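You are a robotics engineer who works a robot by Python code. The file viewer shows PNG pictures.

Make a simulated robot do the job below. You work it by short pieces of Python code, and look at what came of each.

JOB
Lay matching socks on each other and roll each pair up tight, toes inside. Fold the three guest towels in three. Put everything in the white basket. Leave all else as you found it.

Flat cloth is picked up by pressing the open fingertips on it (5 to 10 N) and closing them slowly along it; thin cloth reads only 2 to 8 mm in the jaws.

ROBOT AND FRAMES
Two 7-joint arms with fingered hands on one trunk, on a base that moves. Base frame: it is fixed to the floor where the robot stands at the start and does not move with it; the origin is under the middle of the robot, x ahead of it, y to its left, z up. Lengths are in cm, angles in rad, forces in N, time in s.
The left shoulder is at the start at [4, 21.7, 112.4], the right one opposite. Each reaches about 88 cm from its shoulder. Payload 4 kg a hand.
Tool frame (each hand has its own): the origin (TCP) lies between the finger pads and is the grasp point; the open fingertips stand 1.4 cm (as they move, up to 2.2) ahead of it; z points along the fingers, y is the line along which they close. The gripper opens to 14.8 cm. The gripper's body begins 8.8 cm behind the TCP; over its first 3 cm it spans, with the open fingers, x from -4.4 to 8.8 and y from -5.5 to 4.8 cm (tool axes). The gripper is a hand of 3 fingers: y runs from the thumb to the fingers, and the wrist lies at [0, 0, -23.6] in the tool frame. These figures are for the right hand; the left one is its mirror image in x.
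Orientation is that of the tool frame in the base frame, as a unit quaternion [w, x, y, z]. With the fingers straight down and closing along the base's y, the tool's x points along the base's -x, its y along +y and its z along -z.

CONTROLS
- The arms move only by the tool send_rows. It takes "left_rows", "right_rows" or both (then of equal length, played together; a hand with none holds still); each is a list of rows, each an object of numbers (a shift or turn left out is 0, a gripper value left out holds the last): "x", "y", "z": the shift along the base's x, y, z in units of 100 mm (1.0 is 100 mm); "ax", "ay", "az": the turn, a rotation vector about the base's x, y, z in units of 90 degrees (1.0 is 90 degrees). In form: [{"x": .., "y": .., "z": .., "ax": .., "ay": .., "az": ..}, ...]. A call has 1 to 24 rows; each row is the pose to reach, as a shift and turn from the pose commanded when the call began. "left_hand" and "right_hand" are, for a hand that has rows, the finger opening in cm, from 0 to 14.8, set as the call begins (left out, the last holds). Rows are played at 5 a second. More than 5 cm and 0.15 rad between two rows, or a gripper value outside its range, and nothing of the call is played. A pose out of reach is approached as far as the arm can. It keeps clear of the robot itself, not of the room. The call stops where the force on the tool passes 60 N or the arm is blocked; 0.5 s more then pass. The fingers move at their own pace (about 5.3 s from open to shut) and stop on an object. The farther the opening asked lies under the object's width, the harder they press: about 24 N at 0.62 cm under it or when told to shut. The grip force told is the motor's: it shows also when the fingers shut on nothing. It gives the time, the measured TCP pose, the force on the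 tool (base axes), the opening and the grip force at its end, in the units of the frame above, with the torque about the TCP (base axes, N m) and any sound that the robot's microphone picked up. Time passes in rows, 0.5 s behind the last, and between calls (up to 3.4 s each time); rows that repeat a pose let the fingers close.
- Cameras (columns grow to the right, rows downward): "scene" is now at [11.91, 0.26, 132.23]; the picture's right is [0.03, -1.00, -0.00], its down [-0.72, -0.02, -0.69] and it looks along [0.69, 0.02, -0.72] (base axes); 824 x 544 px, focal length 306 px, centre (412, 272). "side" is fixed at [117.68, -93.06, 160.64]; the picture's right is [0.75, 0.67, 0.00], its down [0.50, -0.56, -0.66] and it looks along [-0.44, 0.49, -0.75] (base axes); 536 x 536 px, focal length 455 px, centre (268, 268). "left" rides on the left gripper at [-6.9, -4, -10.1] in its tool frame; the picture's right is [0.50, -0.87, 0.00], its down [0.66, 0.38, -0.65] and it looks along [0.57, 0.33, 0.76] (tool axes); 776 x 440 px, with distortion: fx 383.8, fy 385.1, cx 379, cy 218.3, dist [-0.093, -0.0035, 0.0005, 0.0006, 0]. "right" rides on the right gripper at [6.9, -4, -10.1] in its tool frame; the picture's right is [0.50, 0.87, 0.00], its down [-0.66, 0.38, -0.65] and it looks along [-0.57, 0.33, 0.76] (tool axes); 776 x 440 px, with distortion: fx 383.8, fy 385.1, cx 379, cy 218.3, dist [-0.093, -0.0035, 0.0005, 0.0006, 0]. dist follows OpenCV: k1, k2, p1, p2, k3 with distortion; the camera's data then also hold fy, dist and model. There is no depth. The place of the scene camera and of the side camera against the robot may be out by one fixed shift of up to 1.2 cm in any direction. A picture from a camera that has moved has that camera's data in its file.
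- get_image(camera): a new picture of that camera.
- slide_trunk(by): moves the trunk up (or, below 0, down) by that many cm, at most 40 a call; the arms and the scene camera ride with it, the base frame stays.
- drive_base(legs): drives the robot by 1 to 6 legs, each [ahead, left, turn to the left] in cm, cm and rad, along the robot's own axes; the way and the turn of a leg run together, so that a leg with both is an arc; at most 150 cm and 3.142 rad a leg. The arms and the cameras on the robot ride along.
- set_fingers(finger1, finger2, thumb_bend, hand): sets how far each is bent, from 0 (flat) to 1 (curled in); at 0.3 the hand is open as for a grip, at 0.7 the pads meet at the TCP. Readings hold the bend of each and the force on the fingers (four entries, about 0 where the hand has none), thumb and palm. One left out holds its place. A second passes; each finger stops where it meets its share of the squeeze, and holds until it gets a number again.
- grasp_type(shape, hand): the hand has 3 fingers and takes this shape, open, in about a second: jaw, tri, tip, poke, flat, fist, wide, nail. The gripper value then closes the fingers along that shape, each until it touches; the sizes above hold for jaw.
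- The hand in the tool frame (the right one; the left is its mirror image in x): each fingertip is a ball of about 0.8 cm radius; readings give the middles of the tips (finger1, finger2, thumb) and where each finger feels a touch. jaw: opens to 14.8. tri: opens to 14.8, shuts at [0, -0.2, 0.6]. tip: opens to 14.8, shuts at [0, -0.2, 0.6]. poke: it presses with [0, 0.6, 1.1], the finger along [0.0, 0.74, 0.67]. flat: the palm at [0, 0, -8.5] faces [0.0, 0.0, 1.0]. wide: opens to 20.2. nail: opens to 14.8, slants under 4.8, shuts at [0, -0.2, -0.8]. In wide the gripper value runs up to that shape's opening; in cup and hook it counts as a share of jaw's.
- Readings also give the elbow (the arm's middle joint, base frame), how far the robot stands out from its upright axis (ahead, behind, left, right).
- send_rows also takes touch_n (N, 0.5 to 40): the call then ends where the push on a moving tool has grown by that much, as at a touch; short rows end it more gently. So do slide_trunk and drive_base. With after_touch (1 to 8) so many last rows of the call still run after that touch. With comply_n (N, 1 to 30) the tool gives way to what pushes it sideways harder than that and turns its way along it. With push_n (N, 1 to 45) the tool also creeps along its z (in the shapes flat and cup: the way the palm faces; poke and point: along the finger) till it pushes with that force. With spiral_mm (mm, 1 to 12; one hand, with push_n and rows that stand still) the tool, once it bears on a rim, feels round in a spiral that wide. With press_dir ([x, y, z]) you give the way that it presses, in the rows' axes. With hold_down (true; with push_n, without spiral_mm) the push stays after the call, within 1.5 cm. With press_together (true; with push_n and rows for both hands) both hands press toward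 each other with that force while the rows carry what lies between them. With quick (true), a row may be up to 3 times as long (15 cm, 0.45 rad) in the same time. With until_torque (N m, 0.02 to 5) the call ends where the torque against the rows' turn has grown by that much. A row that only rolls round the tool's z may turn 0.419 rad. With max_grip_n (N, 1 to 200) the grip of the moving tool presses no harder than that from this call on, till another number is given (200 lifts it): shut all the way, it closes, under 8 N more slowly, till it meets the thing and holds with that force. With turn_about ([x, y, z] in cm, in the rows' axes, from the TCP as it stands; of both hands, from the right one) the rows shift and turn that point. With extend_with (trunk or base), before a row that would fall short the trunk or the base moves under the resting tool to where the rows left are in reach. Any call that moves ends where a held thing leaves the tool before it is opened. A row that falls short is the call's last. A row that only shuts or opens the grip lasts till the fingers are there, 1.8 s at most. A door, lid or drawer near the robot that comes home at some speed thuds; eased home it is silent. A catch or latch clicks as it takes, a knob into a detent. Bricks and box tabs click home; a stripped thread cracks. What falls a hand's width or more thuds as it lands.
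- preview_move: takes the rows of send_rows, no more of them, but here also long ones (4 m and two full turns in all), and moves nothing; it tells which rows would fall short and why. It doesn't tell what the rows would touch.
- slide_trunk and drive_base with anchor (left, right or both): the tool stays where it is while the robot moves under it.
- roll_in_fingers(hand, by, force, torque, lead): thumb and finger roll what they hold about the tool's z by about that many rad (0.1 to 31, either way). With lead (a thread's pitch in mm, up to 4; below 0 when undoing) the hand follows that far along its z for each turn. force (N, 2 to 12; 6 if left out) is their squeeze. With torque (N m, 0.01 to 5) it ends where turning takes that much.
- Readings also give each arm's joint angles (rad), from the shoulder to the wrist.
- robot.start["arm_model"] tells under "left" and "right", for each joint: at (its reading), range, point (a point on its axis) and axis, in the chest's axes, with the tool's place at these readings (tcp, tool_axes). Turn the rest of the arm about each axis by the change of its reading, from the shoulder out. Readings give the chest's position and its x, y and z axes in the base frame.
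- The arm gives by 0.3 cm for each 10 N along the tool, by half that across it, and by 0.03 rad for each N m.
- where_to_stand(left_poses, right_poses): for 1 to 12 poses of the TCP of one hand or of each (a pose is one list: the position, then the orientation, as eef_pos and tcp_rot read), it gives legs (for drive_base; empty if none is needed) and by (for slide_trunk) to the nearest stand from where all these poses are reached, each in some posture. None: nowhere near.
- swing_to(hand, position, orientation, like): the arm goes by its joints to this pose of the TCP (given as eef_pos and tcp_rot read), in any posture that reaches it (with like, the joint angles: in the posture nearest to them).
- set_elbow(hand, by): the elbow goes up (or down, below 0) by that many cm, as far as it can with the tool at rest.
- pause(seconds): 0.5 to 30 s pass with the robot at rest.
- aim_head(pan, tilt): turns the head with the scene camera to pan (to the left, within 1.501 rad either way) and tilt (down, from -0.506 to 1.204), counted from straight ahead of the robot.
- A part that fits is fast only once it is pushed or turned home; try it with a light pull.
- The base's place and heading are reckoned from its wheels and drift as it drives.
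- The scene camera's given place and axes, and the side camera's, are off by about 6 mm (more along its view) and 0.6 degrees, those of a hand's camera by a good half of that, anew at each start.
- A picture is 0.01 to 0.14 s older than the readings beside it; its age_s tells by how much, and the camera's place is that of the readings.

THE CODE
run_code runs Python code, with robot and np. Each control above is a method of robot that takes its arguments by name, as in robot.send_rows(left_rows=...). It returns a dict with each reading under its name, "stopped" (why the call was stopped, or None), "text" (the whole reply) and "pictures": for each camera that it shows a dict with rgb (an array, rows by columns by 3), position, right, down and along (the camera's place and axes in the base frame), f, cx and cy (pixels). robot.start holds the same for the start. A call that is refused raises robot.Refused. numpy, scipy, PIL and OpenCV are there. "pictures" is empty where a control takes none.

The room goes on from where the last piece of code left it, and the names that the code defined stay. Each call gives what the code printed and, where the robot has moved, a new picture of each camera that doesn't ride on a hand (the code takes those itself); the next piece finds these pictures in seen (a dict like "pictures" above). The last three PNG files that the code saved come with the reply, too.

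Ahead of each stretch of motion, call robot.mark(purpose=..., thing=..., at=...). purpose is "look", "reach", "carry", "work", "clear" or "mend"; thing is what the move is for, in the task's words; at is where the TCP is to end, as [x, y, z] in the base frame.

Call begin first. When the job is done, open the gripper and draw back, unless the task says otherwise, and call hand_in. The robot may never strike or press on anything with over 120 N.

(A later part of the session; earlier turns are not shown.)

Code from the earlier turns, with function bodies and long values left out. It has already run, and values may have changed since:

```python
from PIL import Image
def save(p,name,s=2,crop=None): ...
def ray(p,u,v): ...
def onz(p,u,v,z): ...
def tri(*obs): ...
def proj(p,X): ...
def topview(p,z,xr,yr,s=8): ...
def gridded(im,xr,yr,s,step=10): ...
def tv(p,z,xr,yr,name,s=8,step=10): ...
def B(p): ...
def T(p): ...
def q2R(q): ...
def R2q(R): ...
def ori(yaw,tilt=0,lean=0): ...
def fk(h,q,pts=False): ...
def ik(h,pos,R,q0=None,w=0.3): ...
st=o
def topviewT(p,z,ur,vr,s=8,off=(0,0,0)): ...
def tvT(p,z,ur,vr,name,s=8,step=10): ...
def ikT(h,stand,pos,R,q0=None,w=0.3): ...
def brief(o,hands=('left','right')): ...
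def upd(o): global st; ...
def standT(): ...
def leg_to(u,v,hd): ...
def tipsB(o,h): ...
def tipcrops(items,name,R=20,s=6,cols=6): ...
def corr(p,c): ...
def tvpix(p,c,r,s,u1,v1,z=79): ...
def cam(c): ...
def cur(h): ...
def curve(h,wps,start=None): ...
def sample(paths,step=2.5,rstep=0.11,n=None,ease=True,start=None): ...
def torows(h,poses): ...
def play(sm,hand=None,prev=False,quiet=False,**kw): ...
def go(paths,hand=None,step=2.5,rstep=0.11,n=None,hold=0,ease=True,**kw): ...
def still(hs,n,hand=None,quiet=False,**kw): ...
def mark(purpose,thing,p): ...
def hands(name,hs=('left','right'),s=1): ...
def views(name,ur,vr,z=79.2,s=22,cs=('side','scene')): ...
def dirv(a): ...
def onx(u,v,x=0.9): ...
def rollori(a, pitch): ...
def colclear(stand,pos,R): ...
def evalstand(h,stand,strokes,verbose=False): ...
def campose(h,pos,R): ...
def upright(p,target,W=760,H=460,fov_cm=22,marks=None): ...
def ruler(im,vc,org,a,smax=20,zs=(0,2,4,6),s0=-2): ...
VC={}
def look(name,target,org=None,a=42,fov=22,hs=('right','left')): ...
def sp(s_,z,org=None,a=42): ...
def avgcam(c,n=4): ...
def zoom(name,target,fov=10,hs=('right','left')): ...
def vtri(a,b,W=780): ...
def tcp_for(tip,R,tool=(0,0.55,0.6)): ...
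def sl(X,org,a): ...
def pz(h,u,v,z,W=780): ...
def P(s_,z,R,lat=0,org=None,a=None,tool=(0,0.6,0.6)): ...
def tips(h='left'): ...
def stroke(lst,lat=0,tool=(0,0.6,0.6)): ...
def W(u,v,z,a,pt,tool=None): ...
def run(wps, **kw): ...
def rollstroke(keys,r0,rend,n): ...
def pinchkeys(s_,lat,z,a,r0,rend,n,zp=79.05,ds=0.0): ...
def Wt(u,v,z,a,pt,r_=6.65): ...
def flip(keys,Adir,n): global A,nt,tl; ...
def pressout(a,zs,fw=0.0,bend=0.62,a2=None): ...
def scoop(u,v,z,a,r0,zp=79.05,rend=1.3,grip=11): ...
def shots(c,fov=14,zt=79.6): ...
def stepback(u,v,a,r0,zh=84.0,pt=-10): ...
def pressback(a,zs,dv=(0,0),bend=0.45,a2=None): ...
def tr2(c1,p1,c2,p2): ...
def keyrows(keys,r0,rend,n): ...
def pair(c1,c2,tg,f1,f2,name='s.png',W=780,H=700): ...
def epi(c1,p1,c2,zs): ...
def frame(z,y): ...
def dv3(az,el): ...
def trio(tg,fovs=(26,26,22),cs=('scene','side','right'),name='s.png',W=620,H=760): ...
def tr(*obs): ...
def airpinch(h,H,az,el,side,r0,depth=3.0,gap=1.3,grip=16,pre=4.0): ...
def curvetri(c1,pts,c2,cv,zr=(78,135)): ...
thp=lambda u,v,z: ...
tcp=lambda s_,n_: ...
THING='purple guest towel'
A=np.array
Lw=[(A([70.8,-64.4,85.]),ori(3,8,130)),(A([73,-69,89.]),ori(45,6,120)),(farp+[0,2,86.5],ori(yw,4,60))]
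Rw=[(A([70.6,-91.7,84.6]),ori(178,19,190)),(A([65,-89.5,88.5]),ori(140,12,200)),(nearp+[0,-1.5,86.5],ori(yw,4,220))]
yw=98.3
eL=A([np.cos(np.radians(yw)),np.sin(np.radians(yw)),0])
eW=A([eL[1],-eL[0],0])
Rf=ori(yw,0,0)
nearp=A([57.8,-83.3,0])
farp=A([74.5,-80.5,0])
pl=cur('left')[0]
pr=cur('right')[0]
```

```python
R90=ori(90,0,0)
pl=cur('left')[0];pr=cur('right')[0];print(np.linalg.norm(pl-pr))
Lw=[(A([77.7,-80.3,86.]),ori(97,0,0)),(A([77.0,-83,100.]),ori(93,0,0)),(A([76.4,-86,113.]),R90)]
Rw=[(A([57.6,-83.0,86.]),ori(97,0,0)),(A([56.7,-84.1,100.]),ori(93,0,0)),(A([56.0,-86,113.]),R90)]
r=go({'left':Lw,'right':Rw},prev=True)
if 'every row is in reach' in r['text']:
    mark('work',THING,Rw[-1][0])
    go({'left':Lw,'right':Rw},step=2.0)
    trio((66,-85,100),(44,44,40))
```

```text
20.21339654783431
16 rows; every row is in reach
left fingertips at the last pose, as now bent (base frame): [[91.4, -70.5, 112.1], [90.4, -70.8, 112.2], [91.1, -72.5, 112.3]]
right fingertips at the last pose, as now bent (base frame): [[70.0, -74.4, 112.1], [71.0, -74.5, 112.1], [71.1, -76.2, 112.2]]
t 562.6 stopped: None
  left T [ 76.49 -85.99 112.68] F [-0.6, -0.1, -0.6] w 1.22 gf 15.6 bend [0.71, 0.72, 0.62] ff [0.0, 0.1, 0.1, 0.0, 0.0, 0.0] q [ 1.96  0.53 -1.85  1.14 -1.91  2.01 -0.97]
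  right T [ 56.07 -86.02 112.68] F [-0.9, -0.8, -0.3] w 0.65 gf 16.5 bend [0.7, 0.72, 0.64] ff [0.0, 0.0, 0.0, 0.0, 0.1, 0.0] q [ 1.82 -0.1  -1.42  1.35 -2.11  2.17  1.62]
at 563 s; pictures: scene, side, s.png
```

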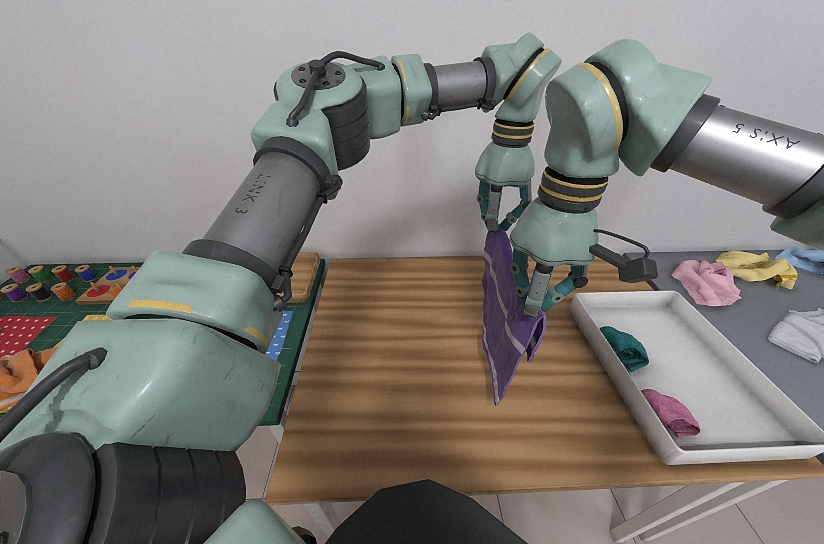

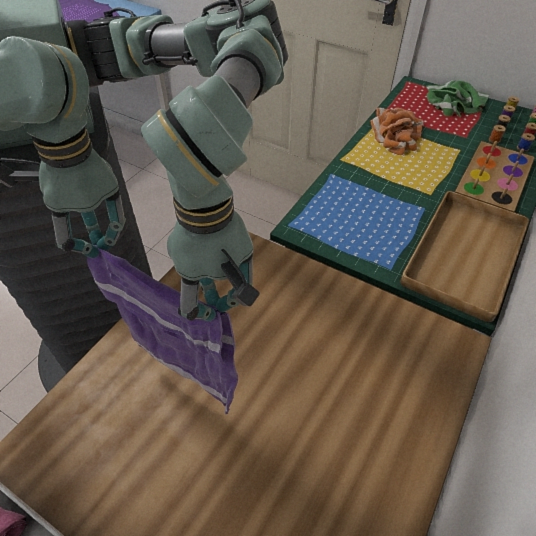

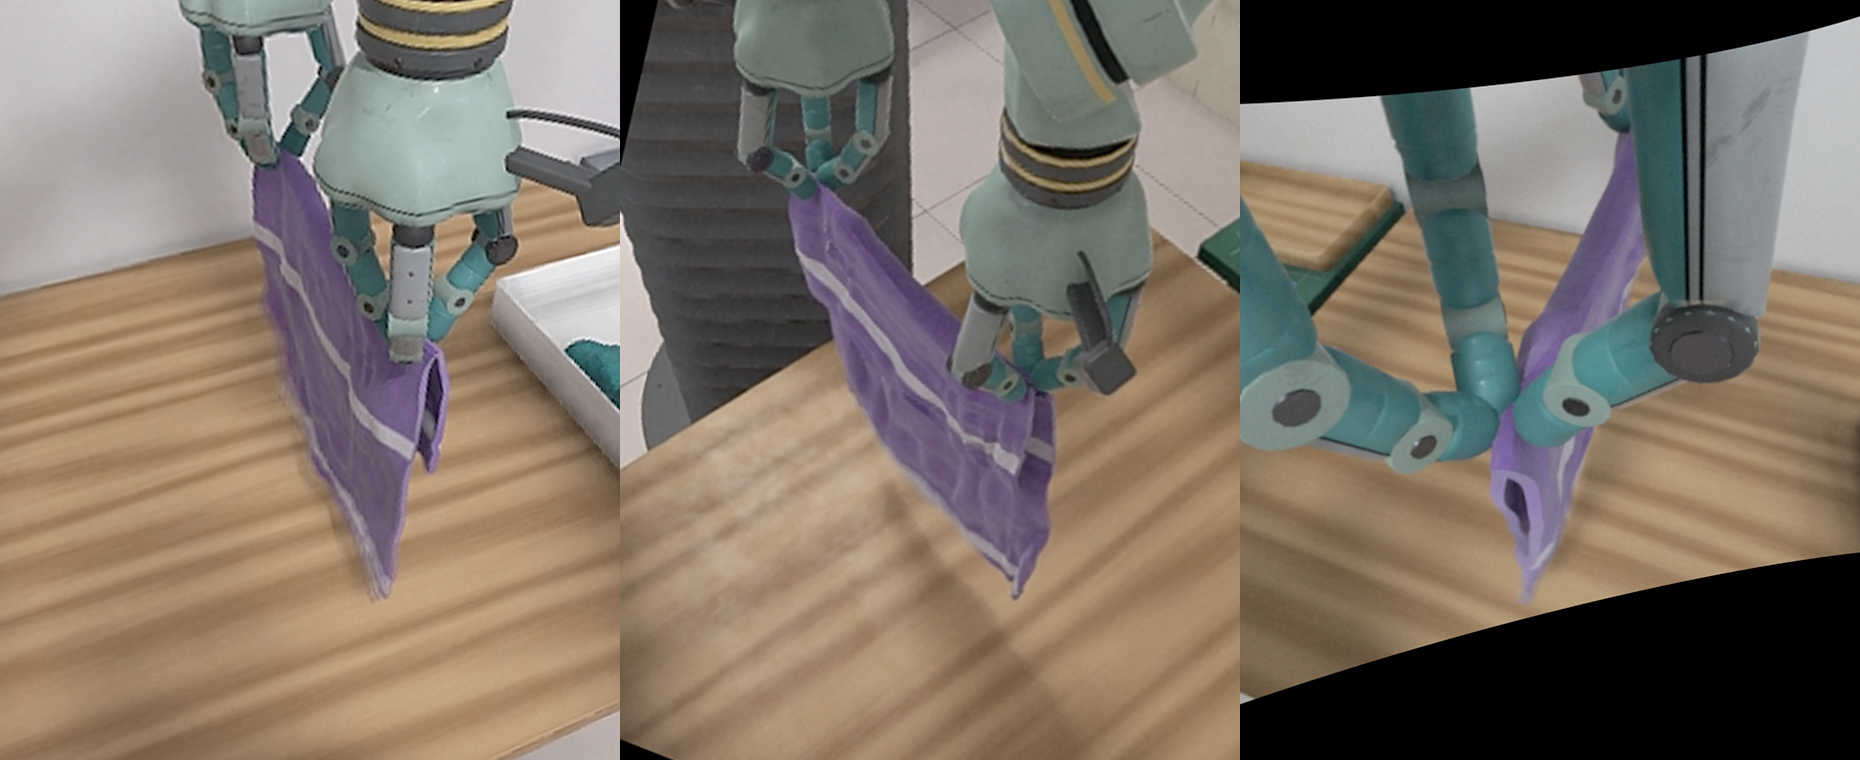

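```python
trio((66,-85,100),(44,44,40))
print('near bottom',tr(('scene',380,598),('right',1524-1240,603)))
print('far bottom side ray'); 
for z in (84,85,86,87): print(z,T(onz(VC['side'],1017-620,598,z)).round(1),T(onz(VC['scene'],288,400,z)).round(1))
for z in (100,101,102): print(z,T(onz(VC['scene'],431,471,z)).round(1))
print(st['robot x, y, heading'],standT(),[k for k in st.keys()])
print(leg_to(14.5,-117.5,-39.4))
```

```text
near bottom (array([ 55.46, -86.15,  86.18]), array([0.06, 0.06]))
far bottom side ray
84 [ 77.7 -85.6  84. ] [ 79.  -88.2  84. ]
85 [ 77.9 -86.   85. ] [ 78.1 -87.9  85. ]
86 [ 78.2 -86.3  86. ] [ 77.2 -87.6  86. ]
87 [ 78.5 -86.7  87. ] [ 76.3 -87.2  87. ]
100 [ 55.4 -88.9 100. ]
101 [ 54.7 -88.4 101. ]
102 [ 54.1 -87.9 102. ]
[25.74, -62.94, -0.504] (np.float64(13.86), np.float64(-66.57), np.float64(-39.36), 121.95) ['stopped', 'text', 'clock', 'left_eef_pos', 'left_tcp_rot', 'left_contact_force', 'left_ft_torque', 'left_grip_width', 'left_finger_force', 'left_shape', 'left_bend', 'left_finger forces', 'left_fingertips', 'left_joint angles', 'left_elbow', 'right_eef_pos', 'right_tcp_rot', 'right_contact_force', 'right_ft_torque', 'right_grip_width', 'right_finger_force', 'right_shape', 'right_bend', 'right_finger forces', 'right_fingertips', 'right_joint angles', 'right_elbow', "left joints allow a turn about the tool's z of", "right joints allow a turn about the tool's z of", 'trunk travel left (down, up)', 'robot x, y, heading', 'stands out', 'chest position', 'chest axes', 'head pan, tilt', 'pictures']
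[32.8093024635065, -38.955125378643544, -0.0006597252857658553]
at 565 s; pictures: s.png
```

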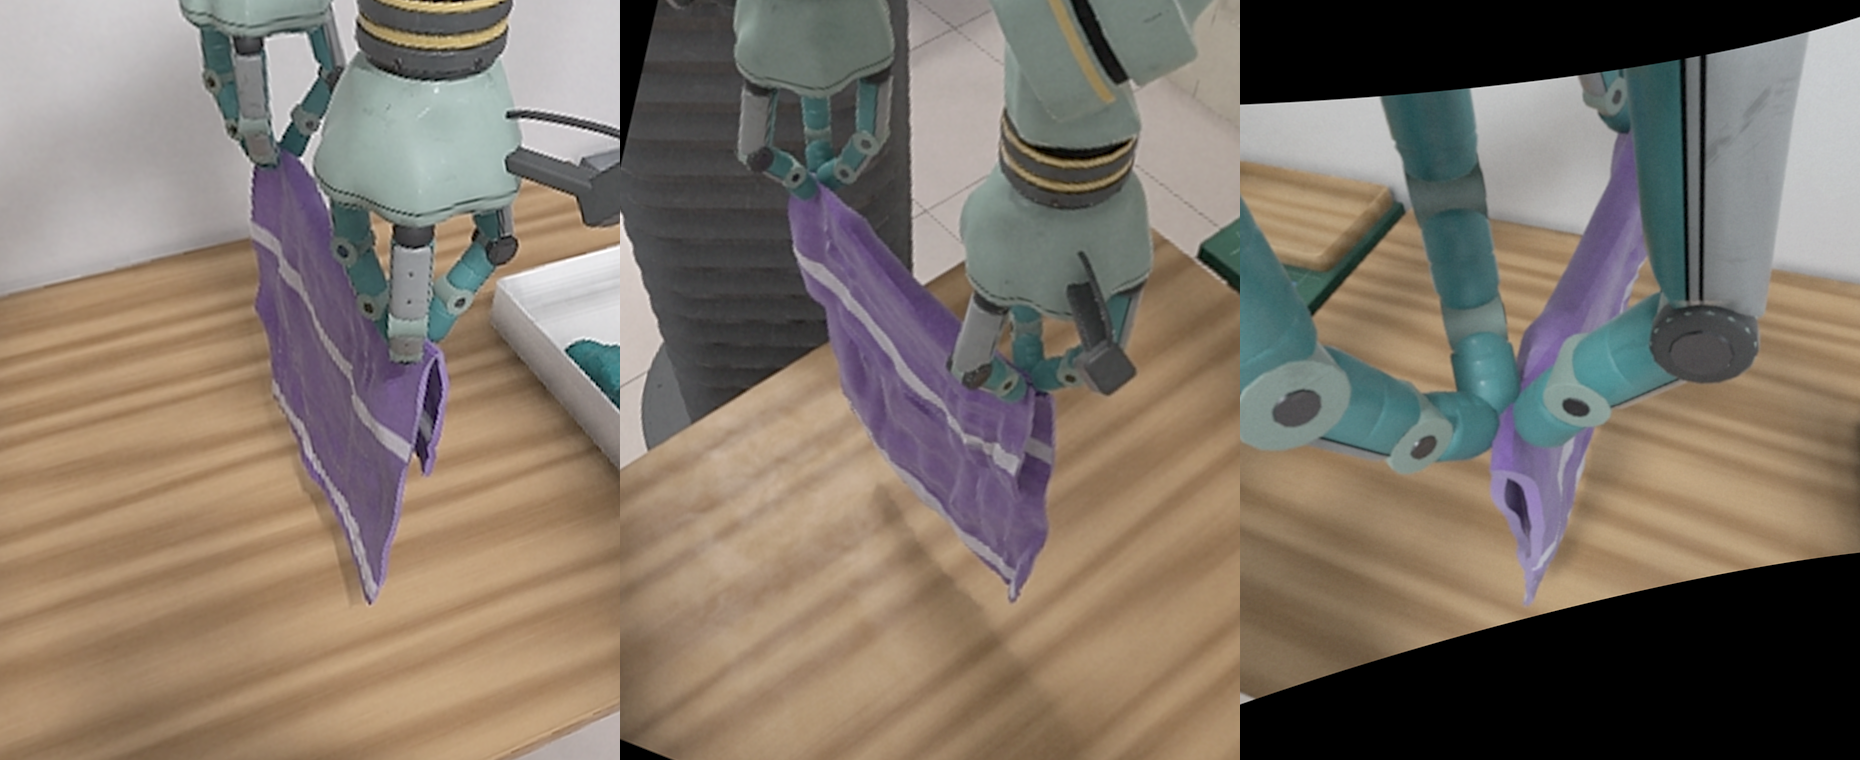

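```python
mark('carry',THING,(56,-137,112.7))
upd(robot.drive_base(legs=[leg_to(13.9,-117.6,-39.4)]));brief(st);print(standT())
sc=avgcam('scene');save(sc,'a.png',2)
Image.fromarray(np.hstack([tvT(sc,z,(40,92),(-152,-110),None,16,5) for z in (78.6,84.5)])).save('c.png')
```

```text
t 569.1 stopped: None
  left T [  76.06 -137.08  112.71] F [-0.6, -0.3, -0.7] w 1.22 gf 16.2 bend [0.71, 0.72, 0.62] ff [0.0, 0.0, 0.0, 0.0, 0.0, 0.0] q [ 1.96  0.53 -1.85  1.15 -1.91  2.01 -0.97]
  right T [  55.66 -137.19  112.72] F [-0.3, -1.0, 0.1] w 0.65 gf 15.6 bend [0.7, 0.72, 0.64] ff [0.0, 0.0, 0.0, 0.0, 0.0, 0.0] q [ 1.82 -0.11 -1.42  1.35 -2.11  2.17  1.62]
(np.float64(13.36), np.float64(-118.53), np.float64(-39.13), 121.95)
at 569 s; pictures: scene, side, a.png, c.png
```

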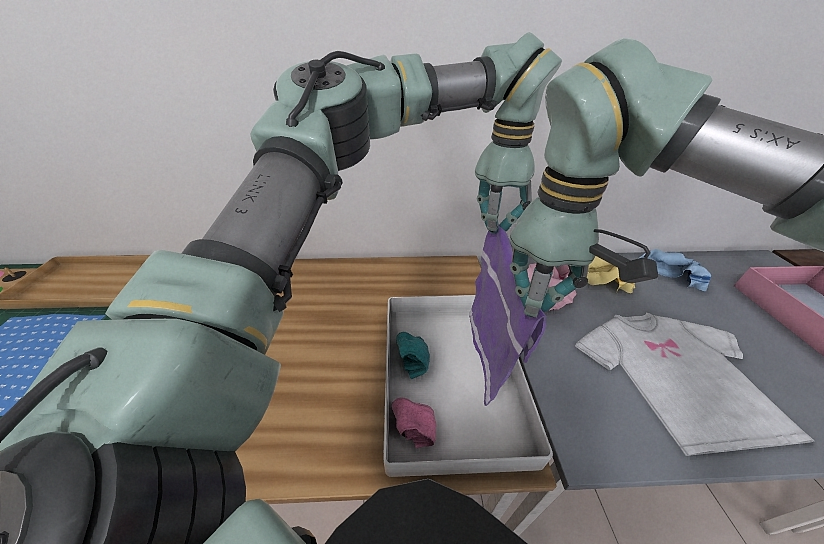

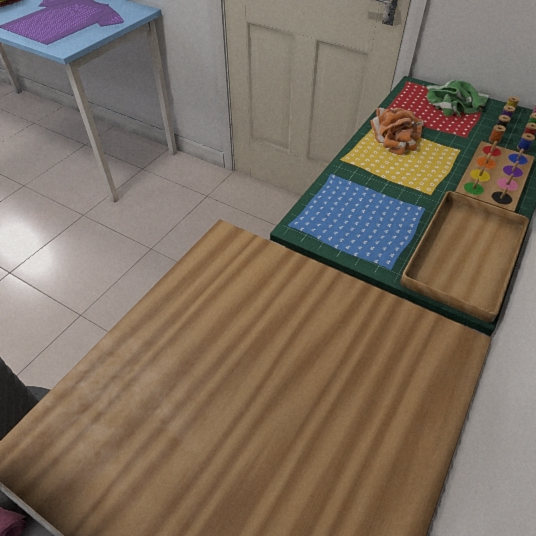

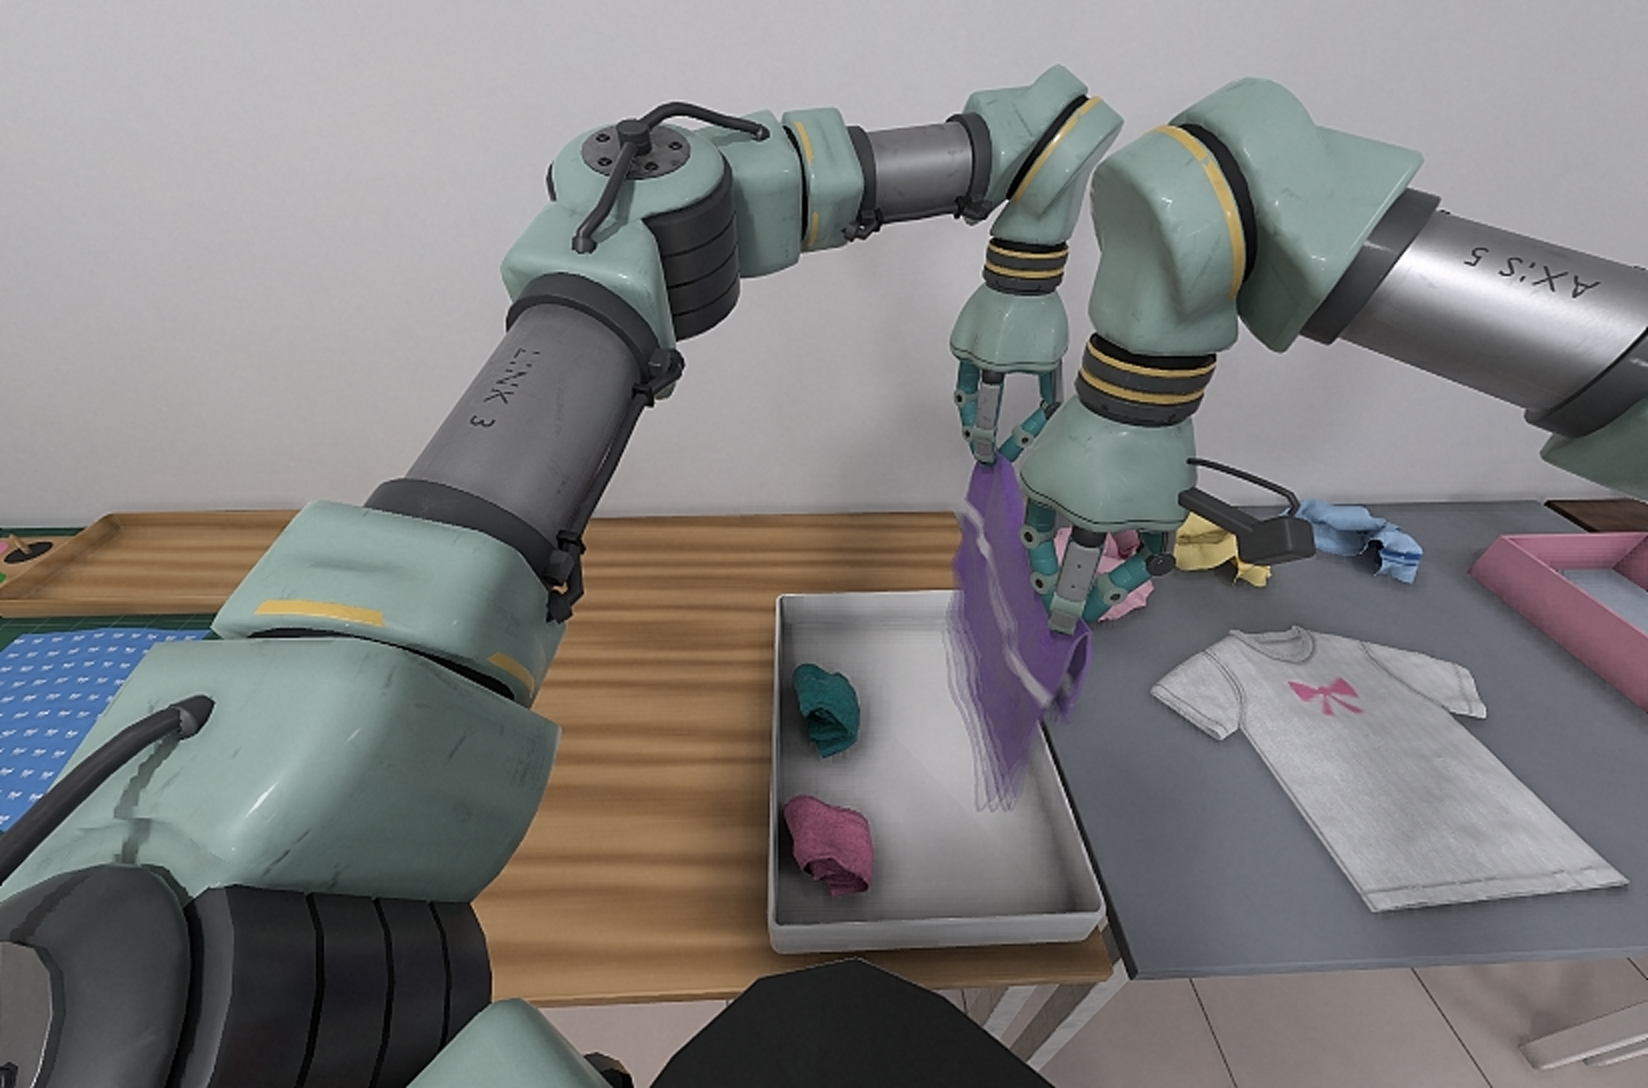

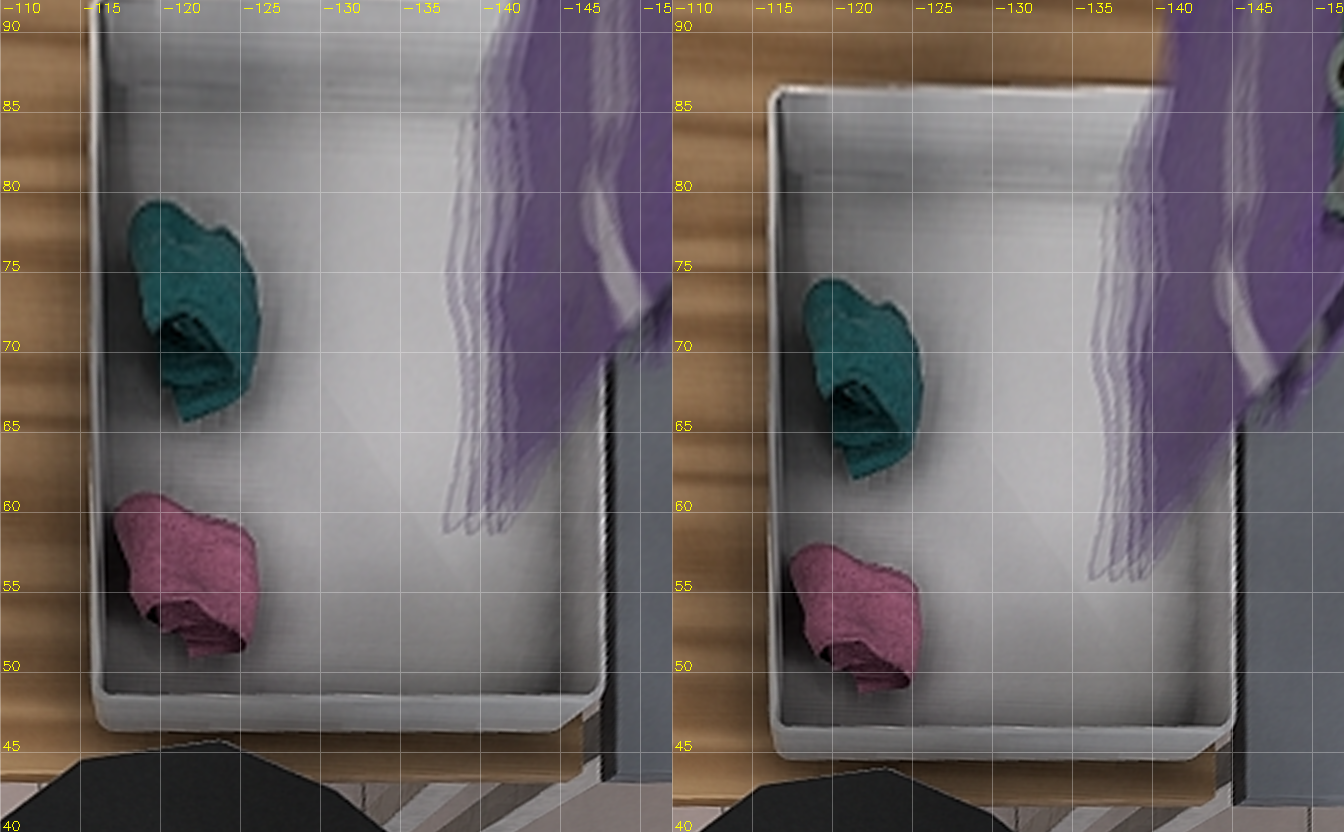

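```python
un,uf=55.8,76.2
def both(pts,pitch=None):
    L=[];R_=[]
    for i,(v,z) in enumerate(pts):
        R=rollori(270,0 if pitch is None else pitch[i])
        L.append((A([uf,v,z]),R));R_.append((A([un,v,z]),R))
    return {'left':L,'right':R_}
P1=[(-140.3,109.5),(-140.2,106.3),(-138.2,103.6),(-133,98.5),(-127.6,93.0)]
P2=[(-127.3,92.0),(-133.0,90.9),(-136.8,87.8),(-138.4,84.5),(-138.8,81.5)]
r=go(both(P1+P2),prev=True)
if 'every row is in reach' in r['text']:
    mark('work',THING,(un,-127.6,93))
    go(both(P1),step=1.1)
    trio((60,-132,84),(36,30,30),cs=('scene','right','left'))
    save(avgcam('right'),'a.png',1.5);save(avgcam('left'),'b.png',1.5)
```

```text
20 rows; every row is in reach
left fingertips at the last pose, as now bent (base frame): [[100.6, -122.6, 80.9], [99.7, -122.9, 81.0], [100.5, -124.6, 81.1]]
right fingertips at the last pose, as now bent (base frame): [[79.4, -126.5, 80.9], [80.3, -126.6, 80.9], [80.4, -128.2, 81.0]]
t 579.1 stopped: None
  left T [  76.14 -127.6    92.95] F [-0.6, -0.2, -0.2] w 1.22 gf 15.7 bend [0.71, 0.72, 0.62] ff [0.0, 0.0, 0.0, 0.0, 0.0, 0.0] q [ 1.62  0.84 -1.83  1.52 -2.01  1.62 -0.7 ]
  right T [  55.77 -127.62   92.98] F [-1.1, -0.5, 0.0] w 0.65 gf 15.5 bend [0.7, 0.72, 0.64] ff [0.0, 0.0, 0.1, 0.0, 0.1, 0.0] q [ 1.43 -0.28 -1.58  1.39 -2.33  1.91  1.94]
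at 579 s; pictures: scene, side, s.png, a.png, b.png
```

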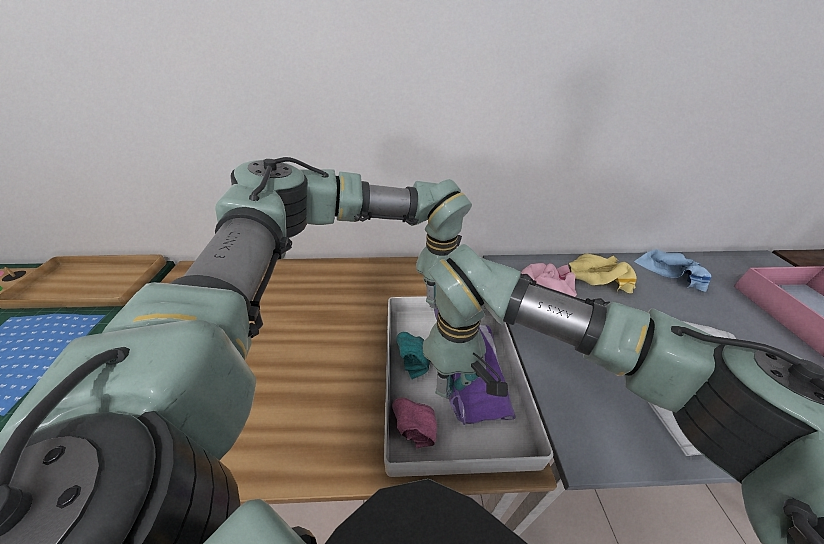

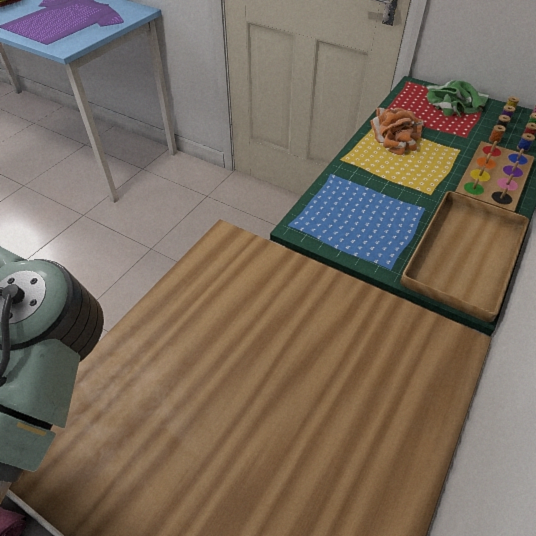

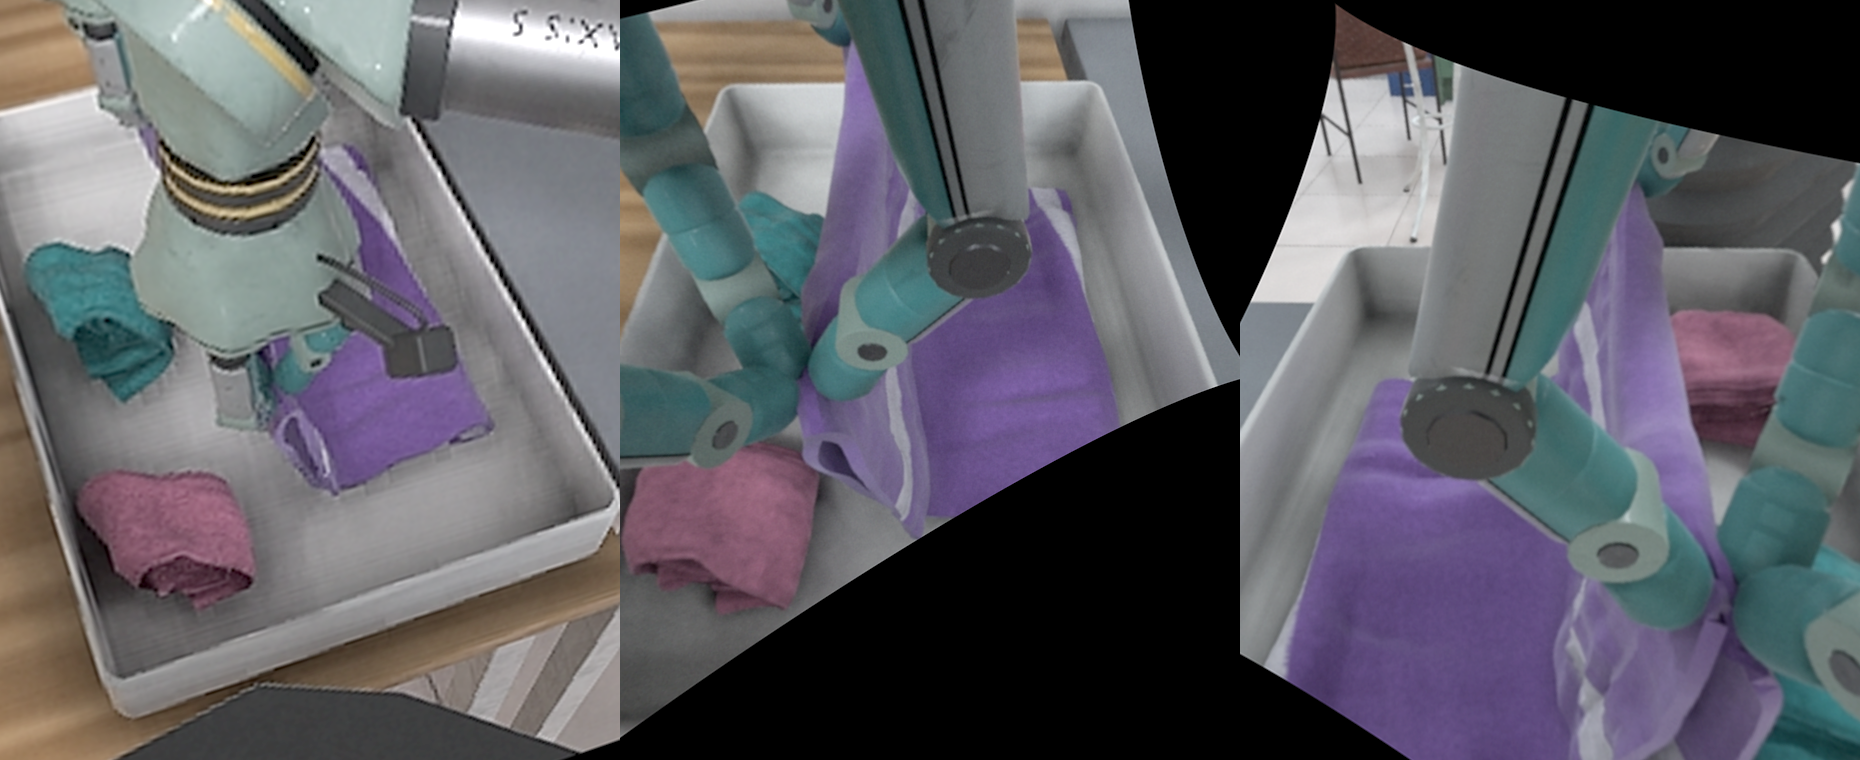

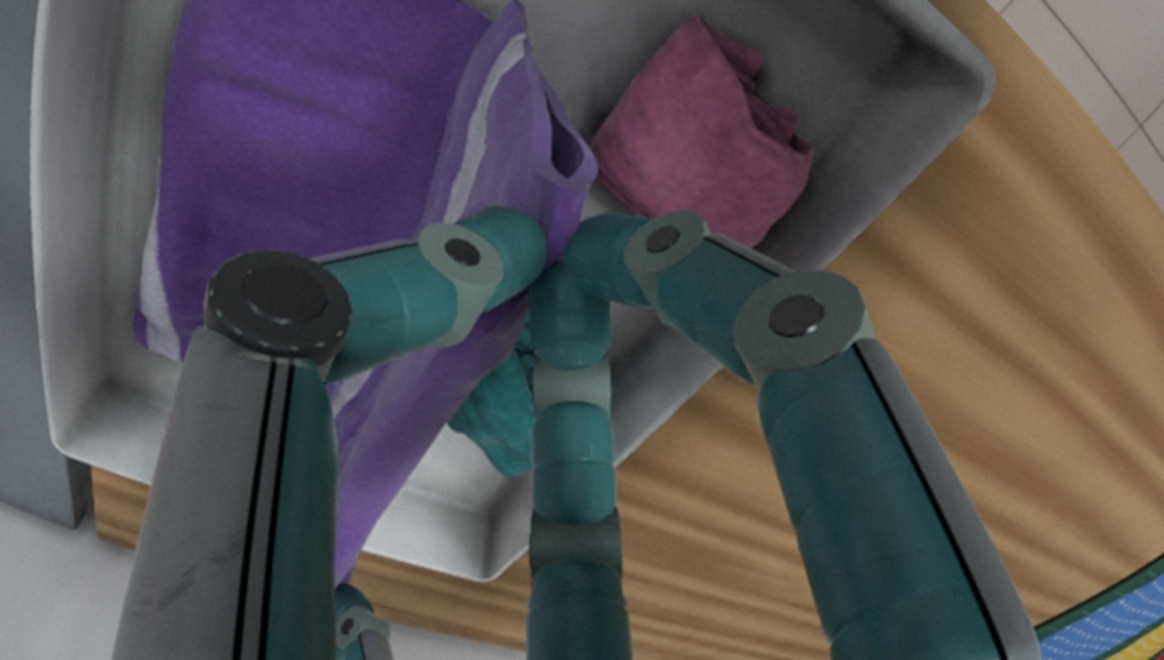

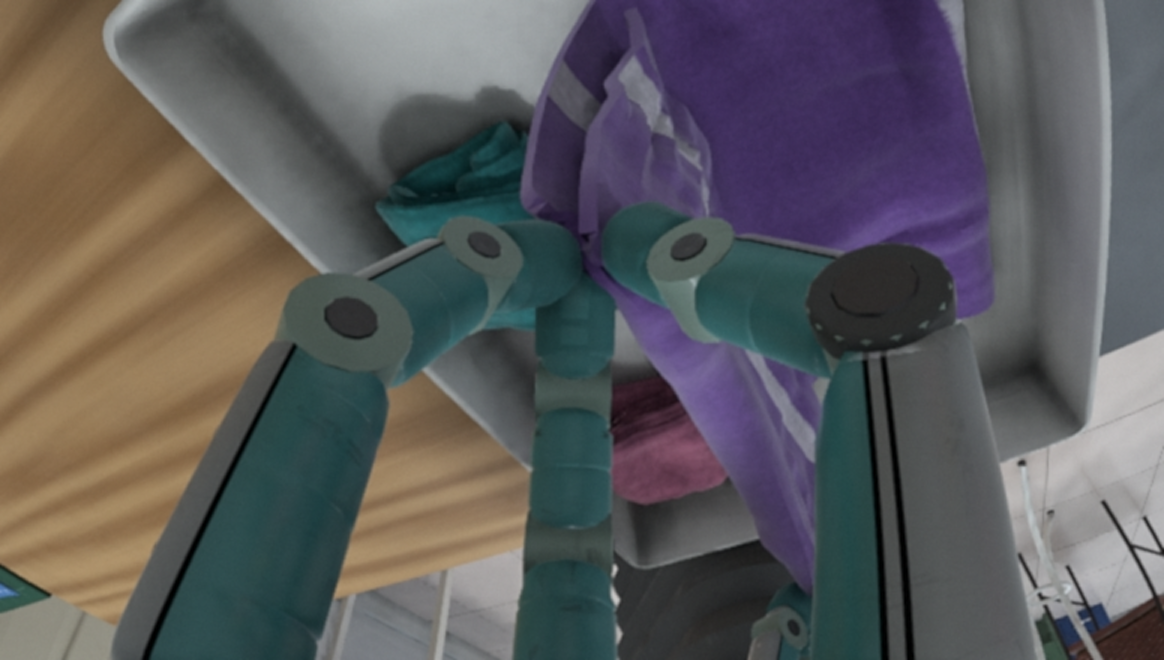

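```python
Image.fromarray(np.hstack([tvT(avgcam(c),79.2,(48,84),(-147,-120),None,22,5) for c in ('scene','right','left')])).save('c.png')
a,VC['scene']=upright(avgcam('scene',8),(55,-135,80),W=1000,H=600,fov_cm=20);Image.fromarray(a).save('a.png')
```

```text
at 579 s; pictures: c.png, a.png
```

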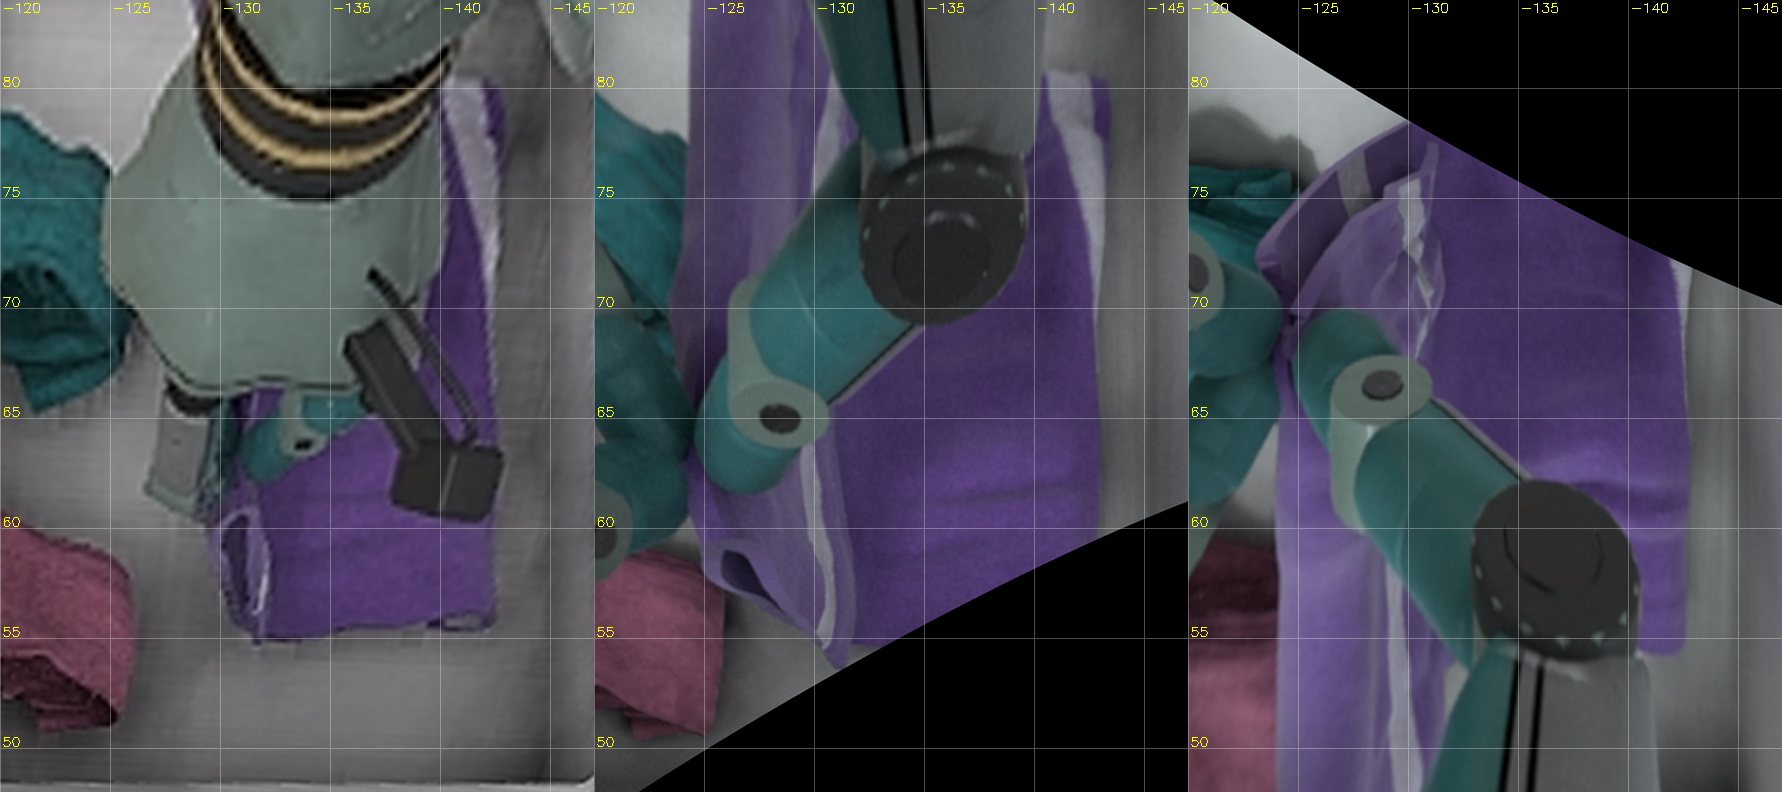

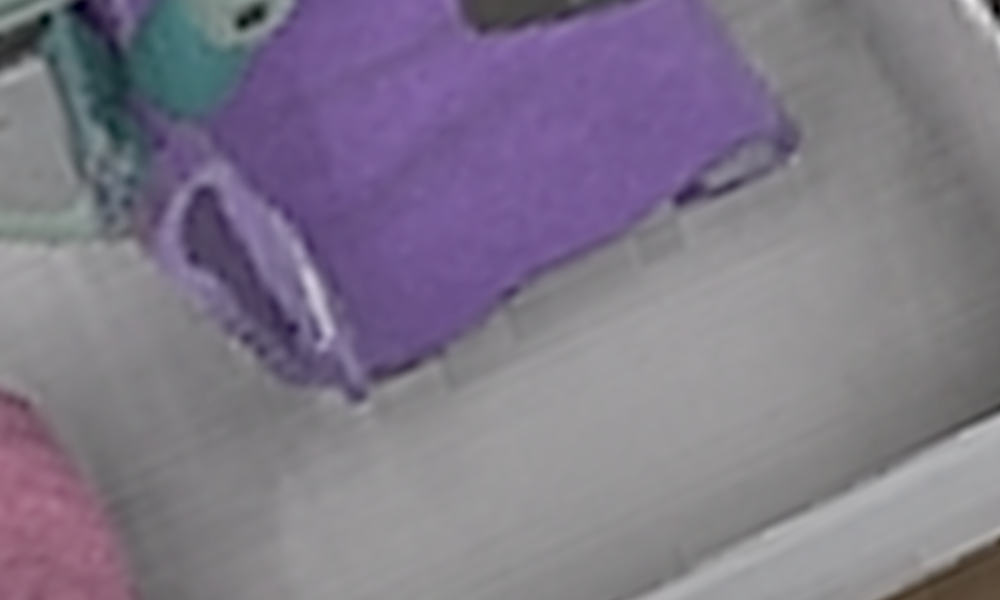

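```python
mark('mend',THING,(un,-141.5,107.5))
go(both([(-131.5,98.5),(-137.5,104.5),(-141.5,107.5)]),step=1.3)
```

```text
t 583.3 stopped: None
  left T [  76.23 -141.53  107.52] F [0.2, -0.2, -1.0] w 1.22 gf 15.9 bend [0.71, 0.72, 0.62] ff [0.1, 0.1, 0.0, 0.1, 0.0, 0.0] q [ 1.84  0.44 -1.83  1.04 -1.9   1.9  -0.92]
  right T [  55.85 -141.47  107.5 ] F [0.0, -0.1, 0.1] w 0.65 gf 16.0 bend [0.7, 0.72, 0.64] ff [0.0, 0.0, 0.0, 0.0, 0.1, 0.1] q [ 1.72 -0.02 -1.48  1.4  -2.14  2.08  1.62]
at 583 s; pictures: scene, side
```

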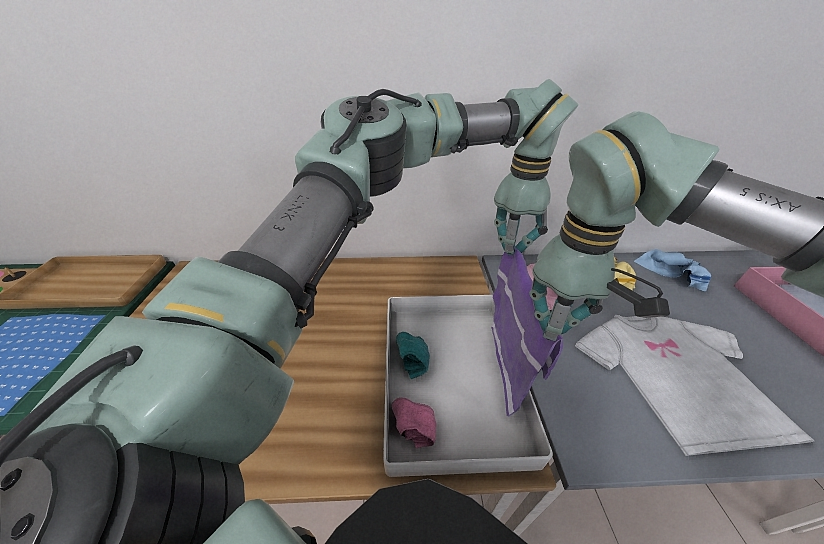

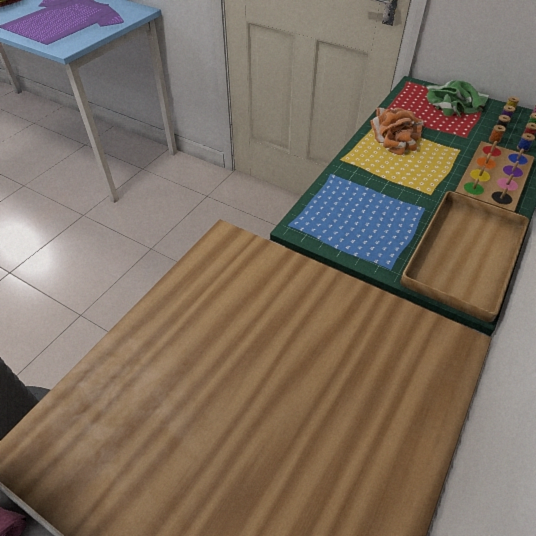

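```python
trio((66,-142,93),(40,40,40),cs=('scene','right','left'))
save(avgcam('right'),'a.png',1.5);save(avgcam('left'),'b.png',1.5)
```

```text
at 586 s; pictures: s.png, a.png, b.png
```

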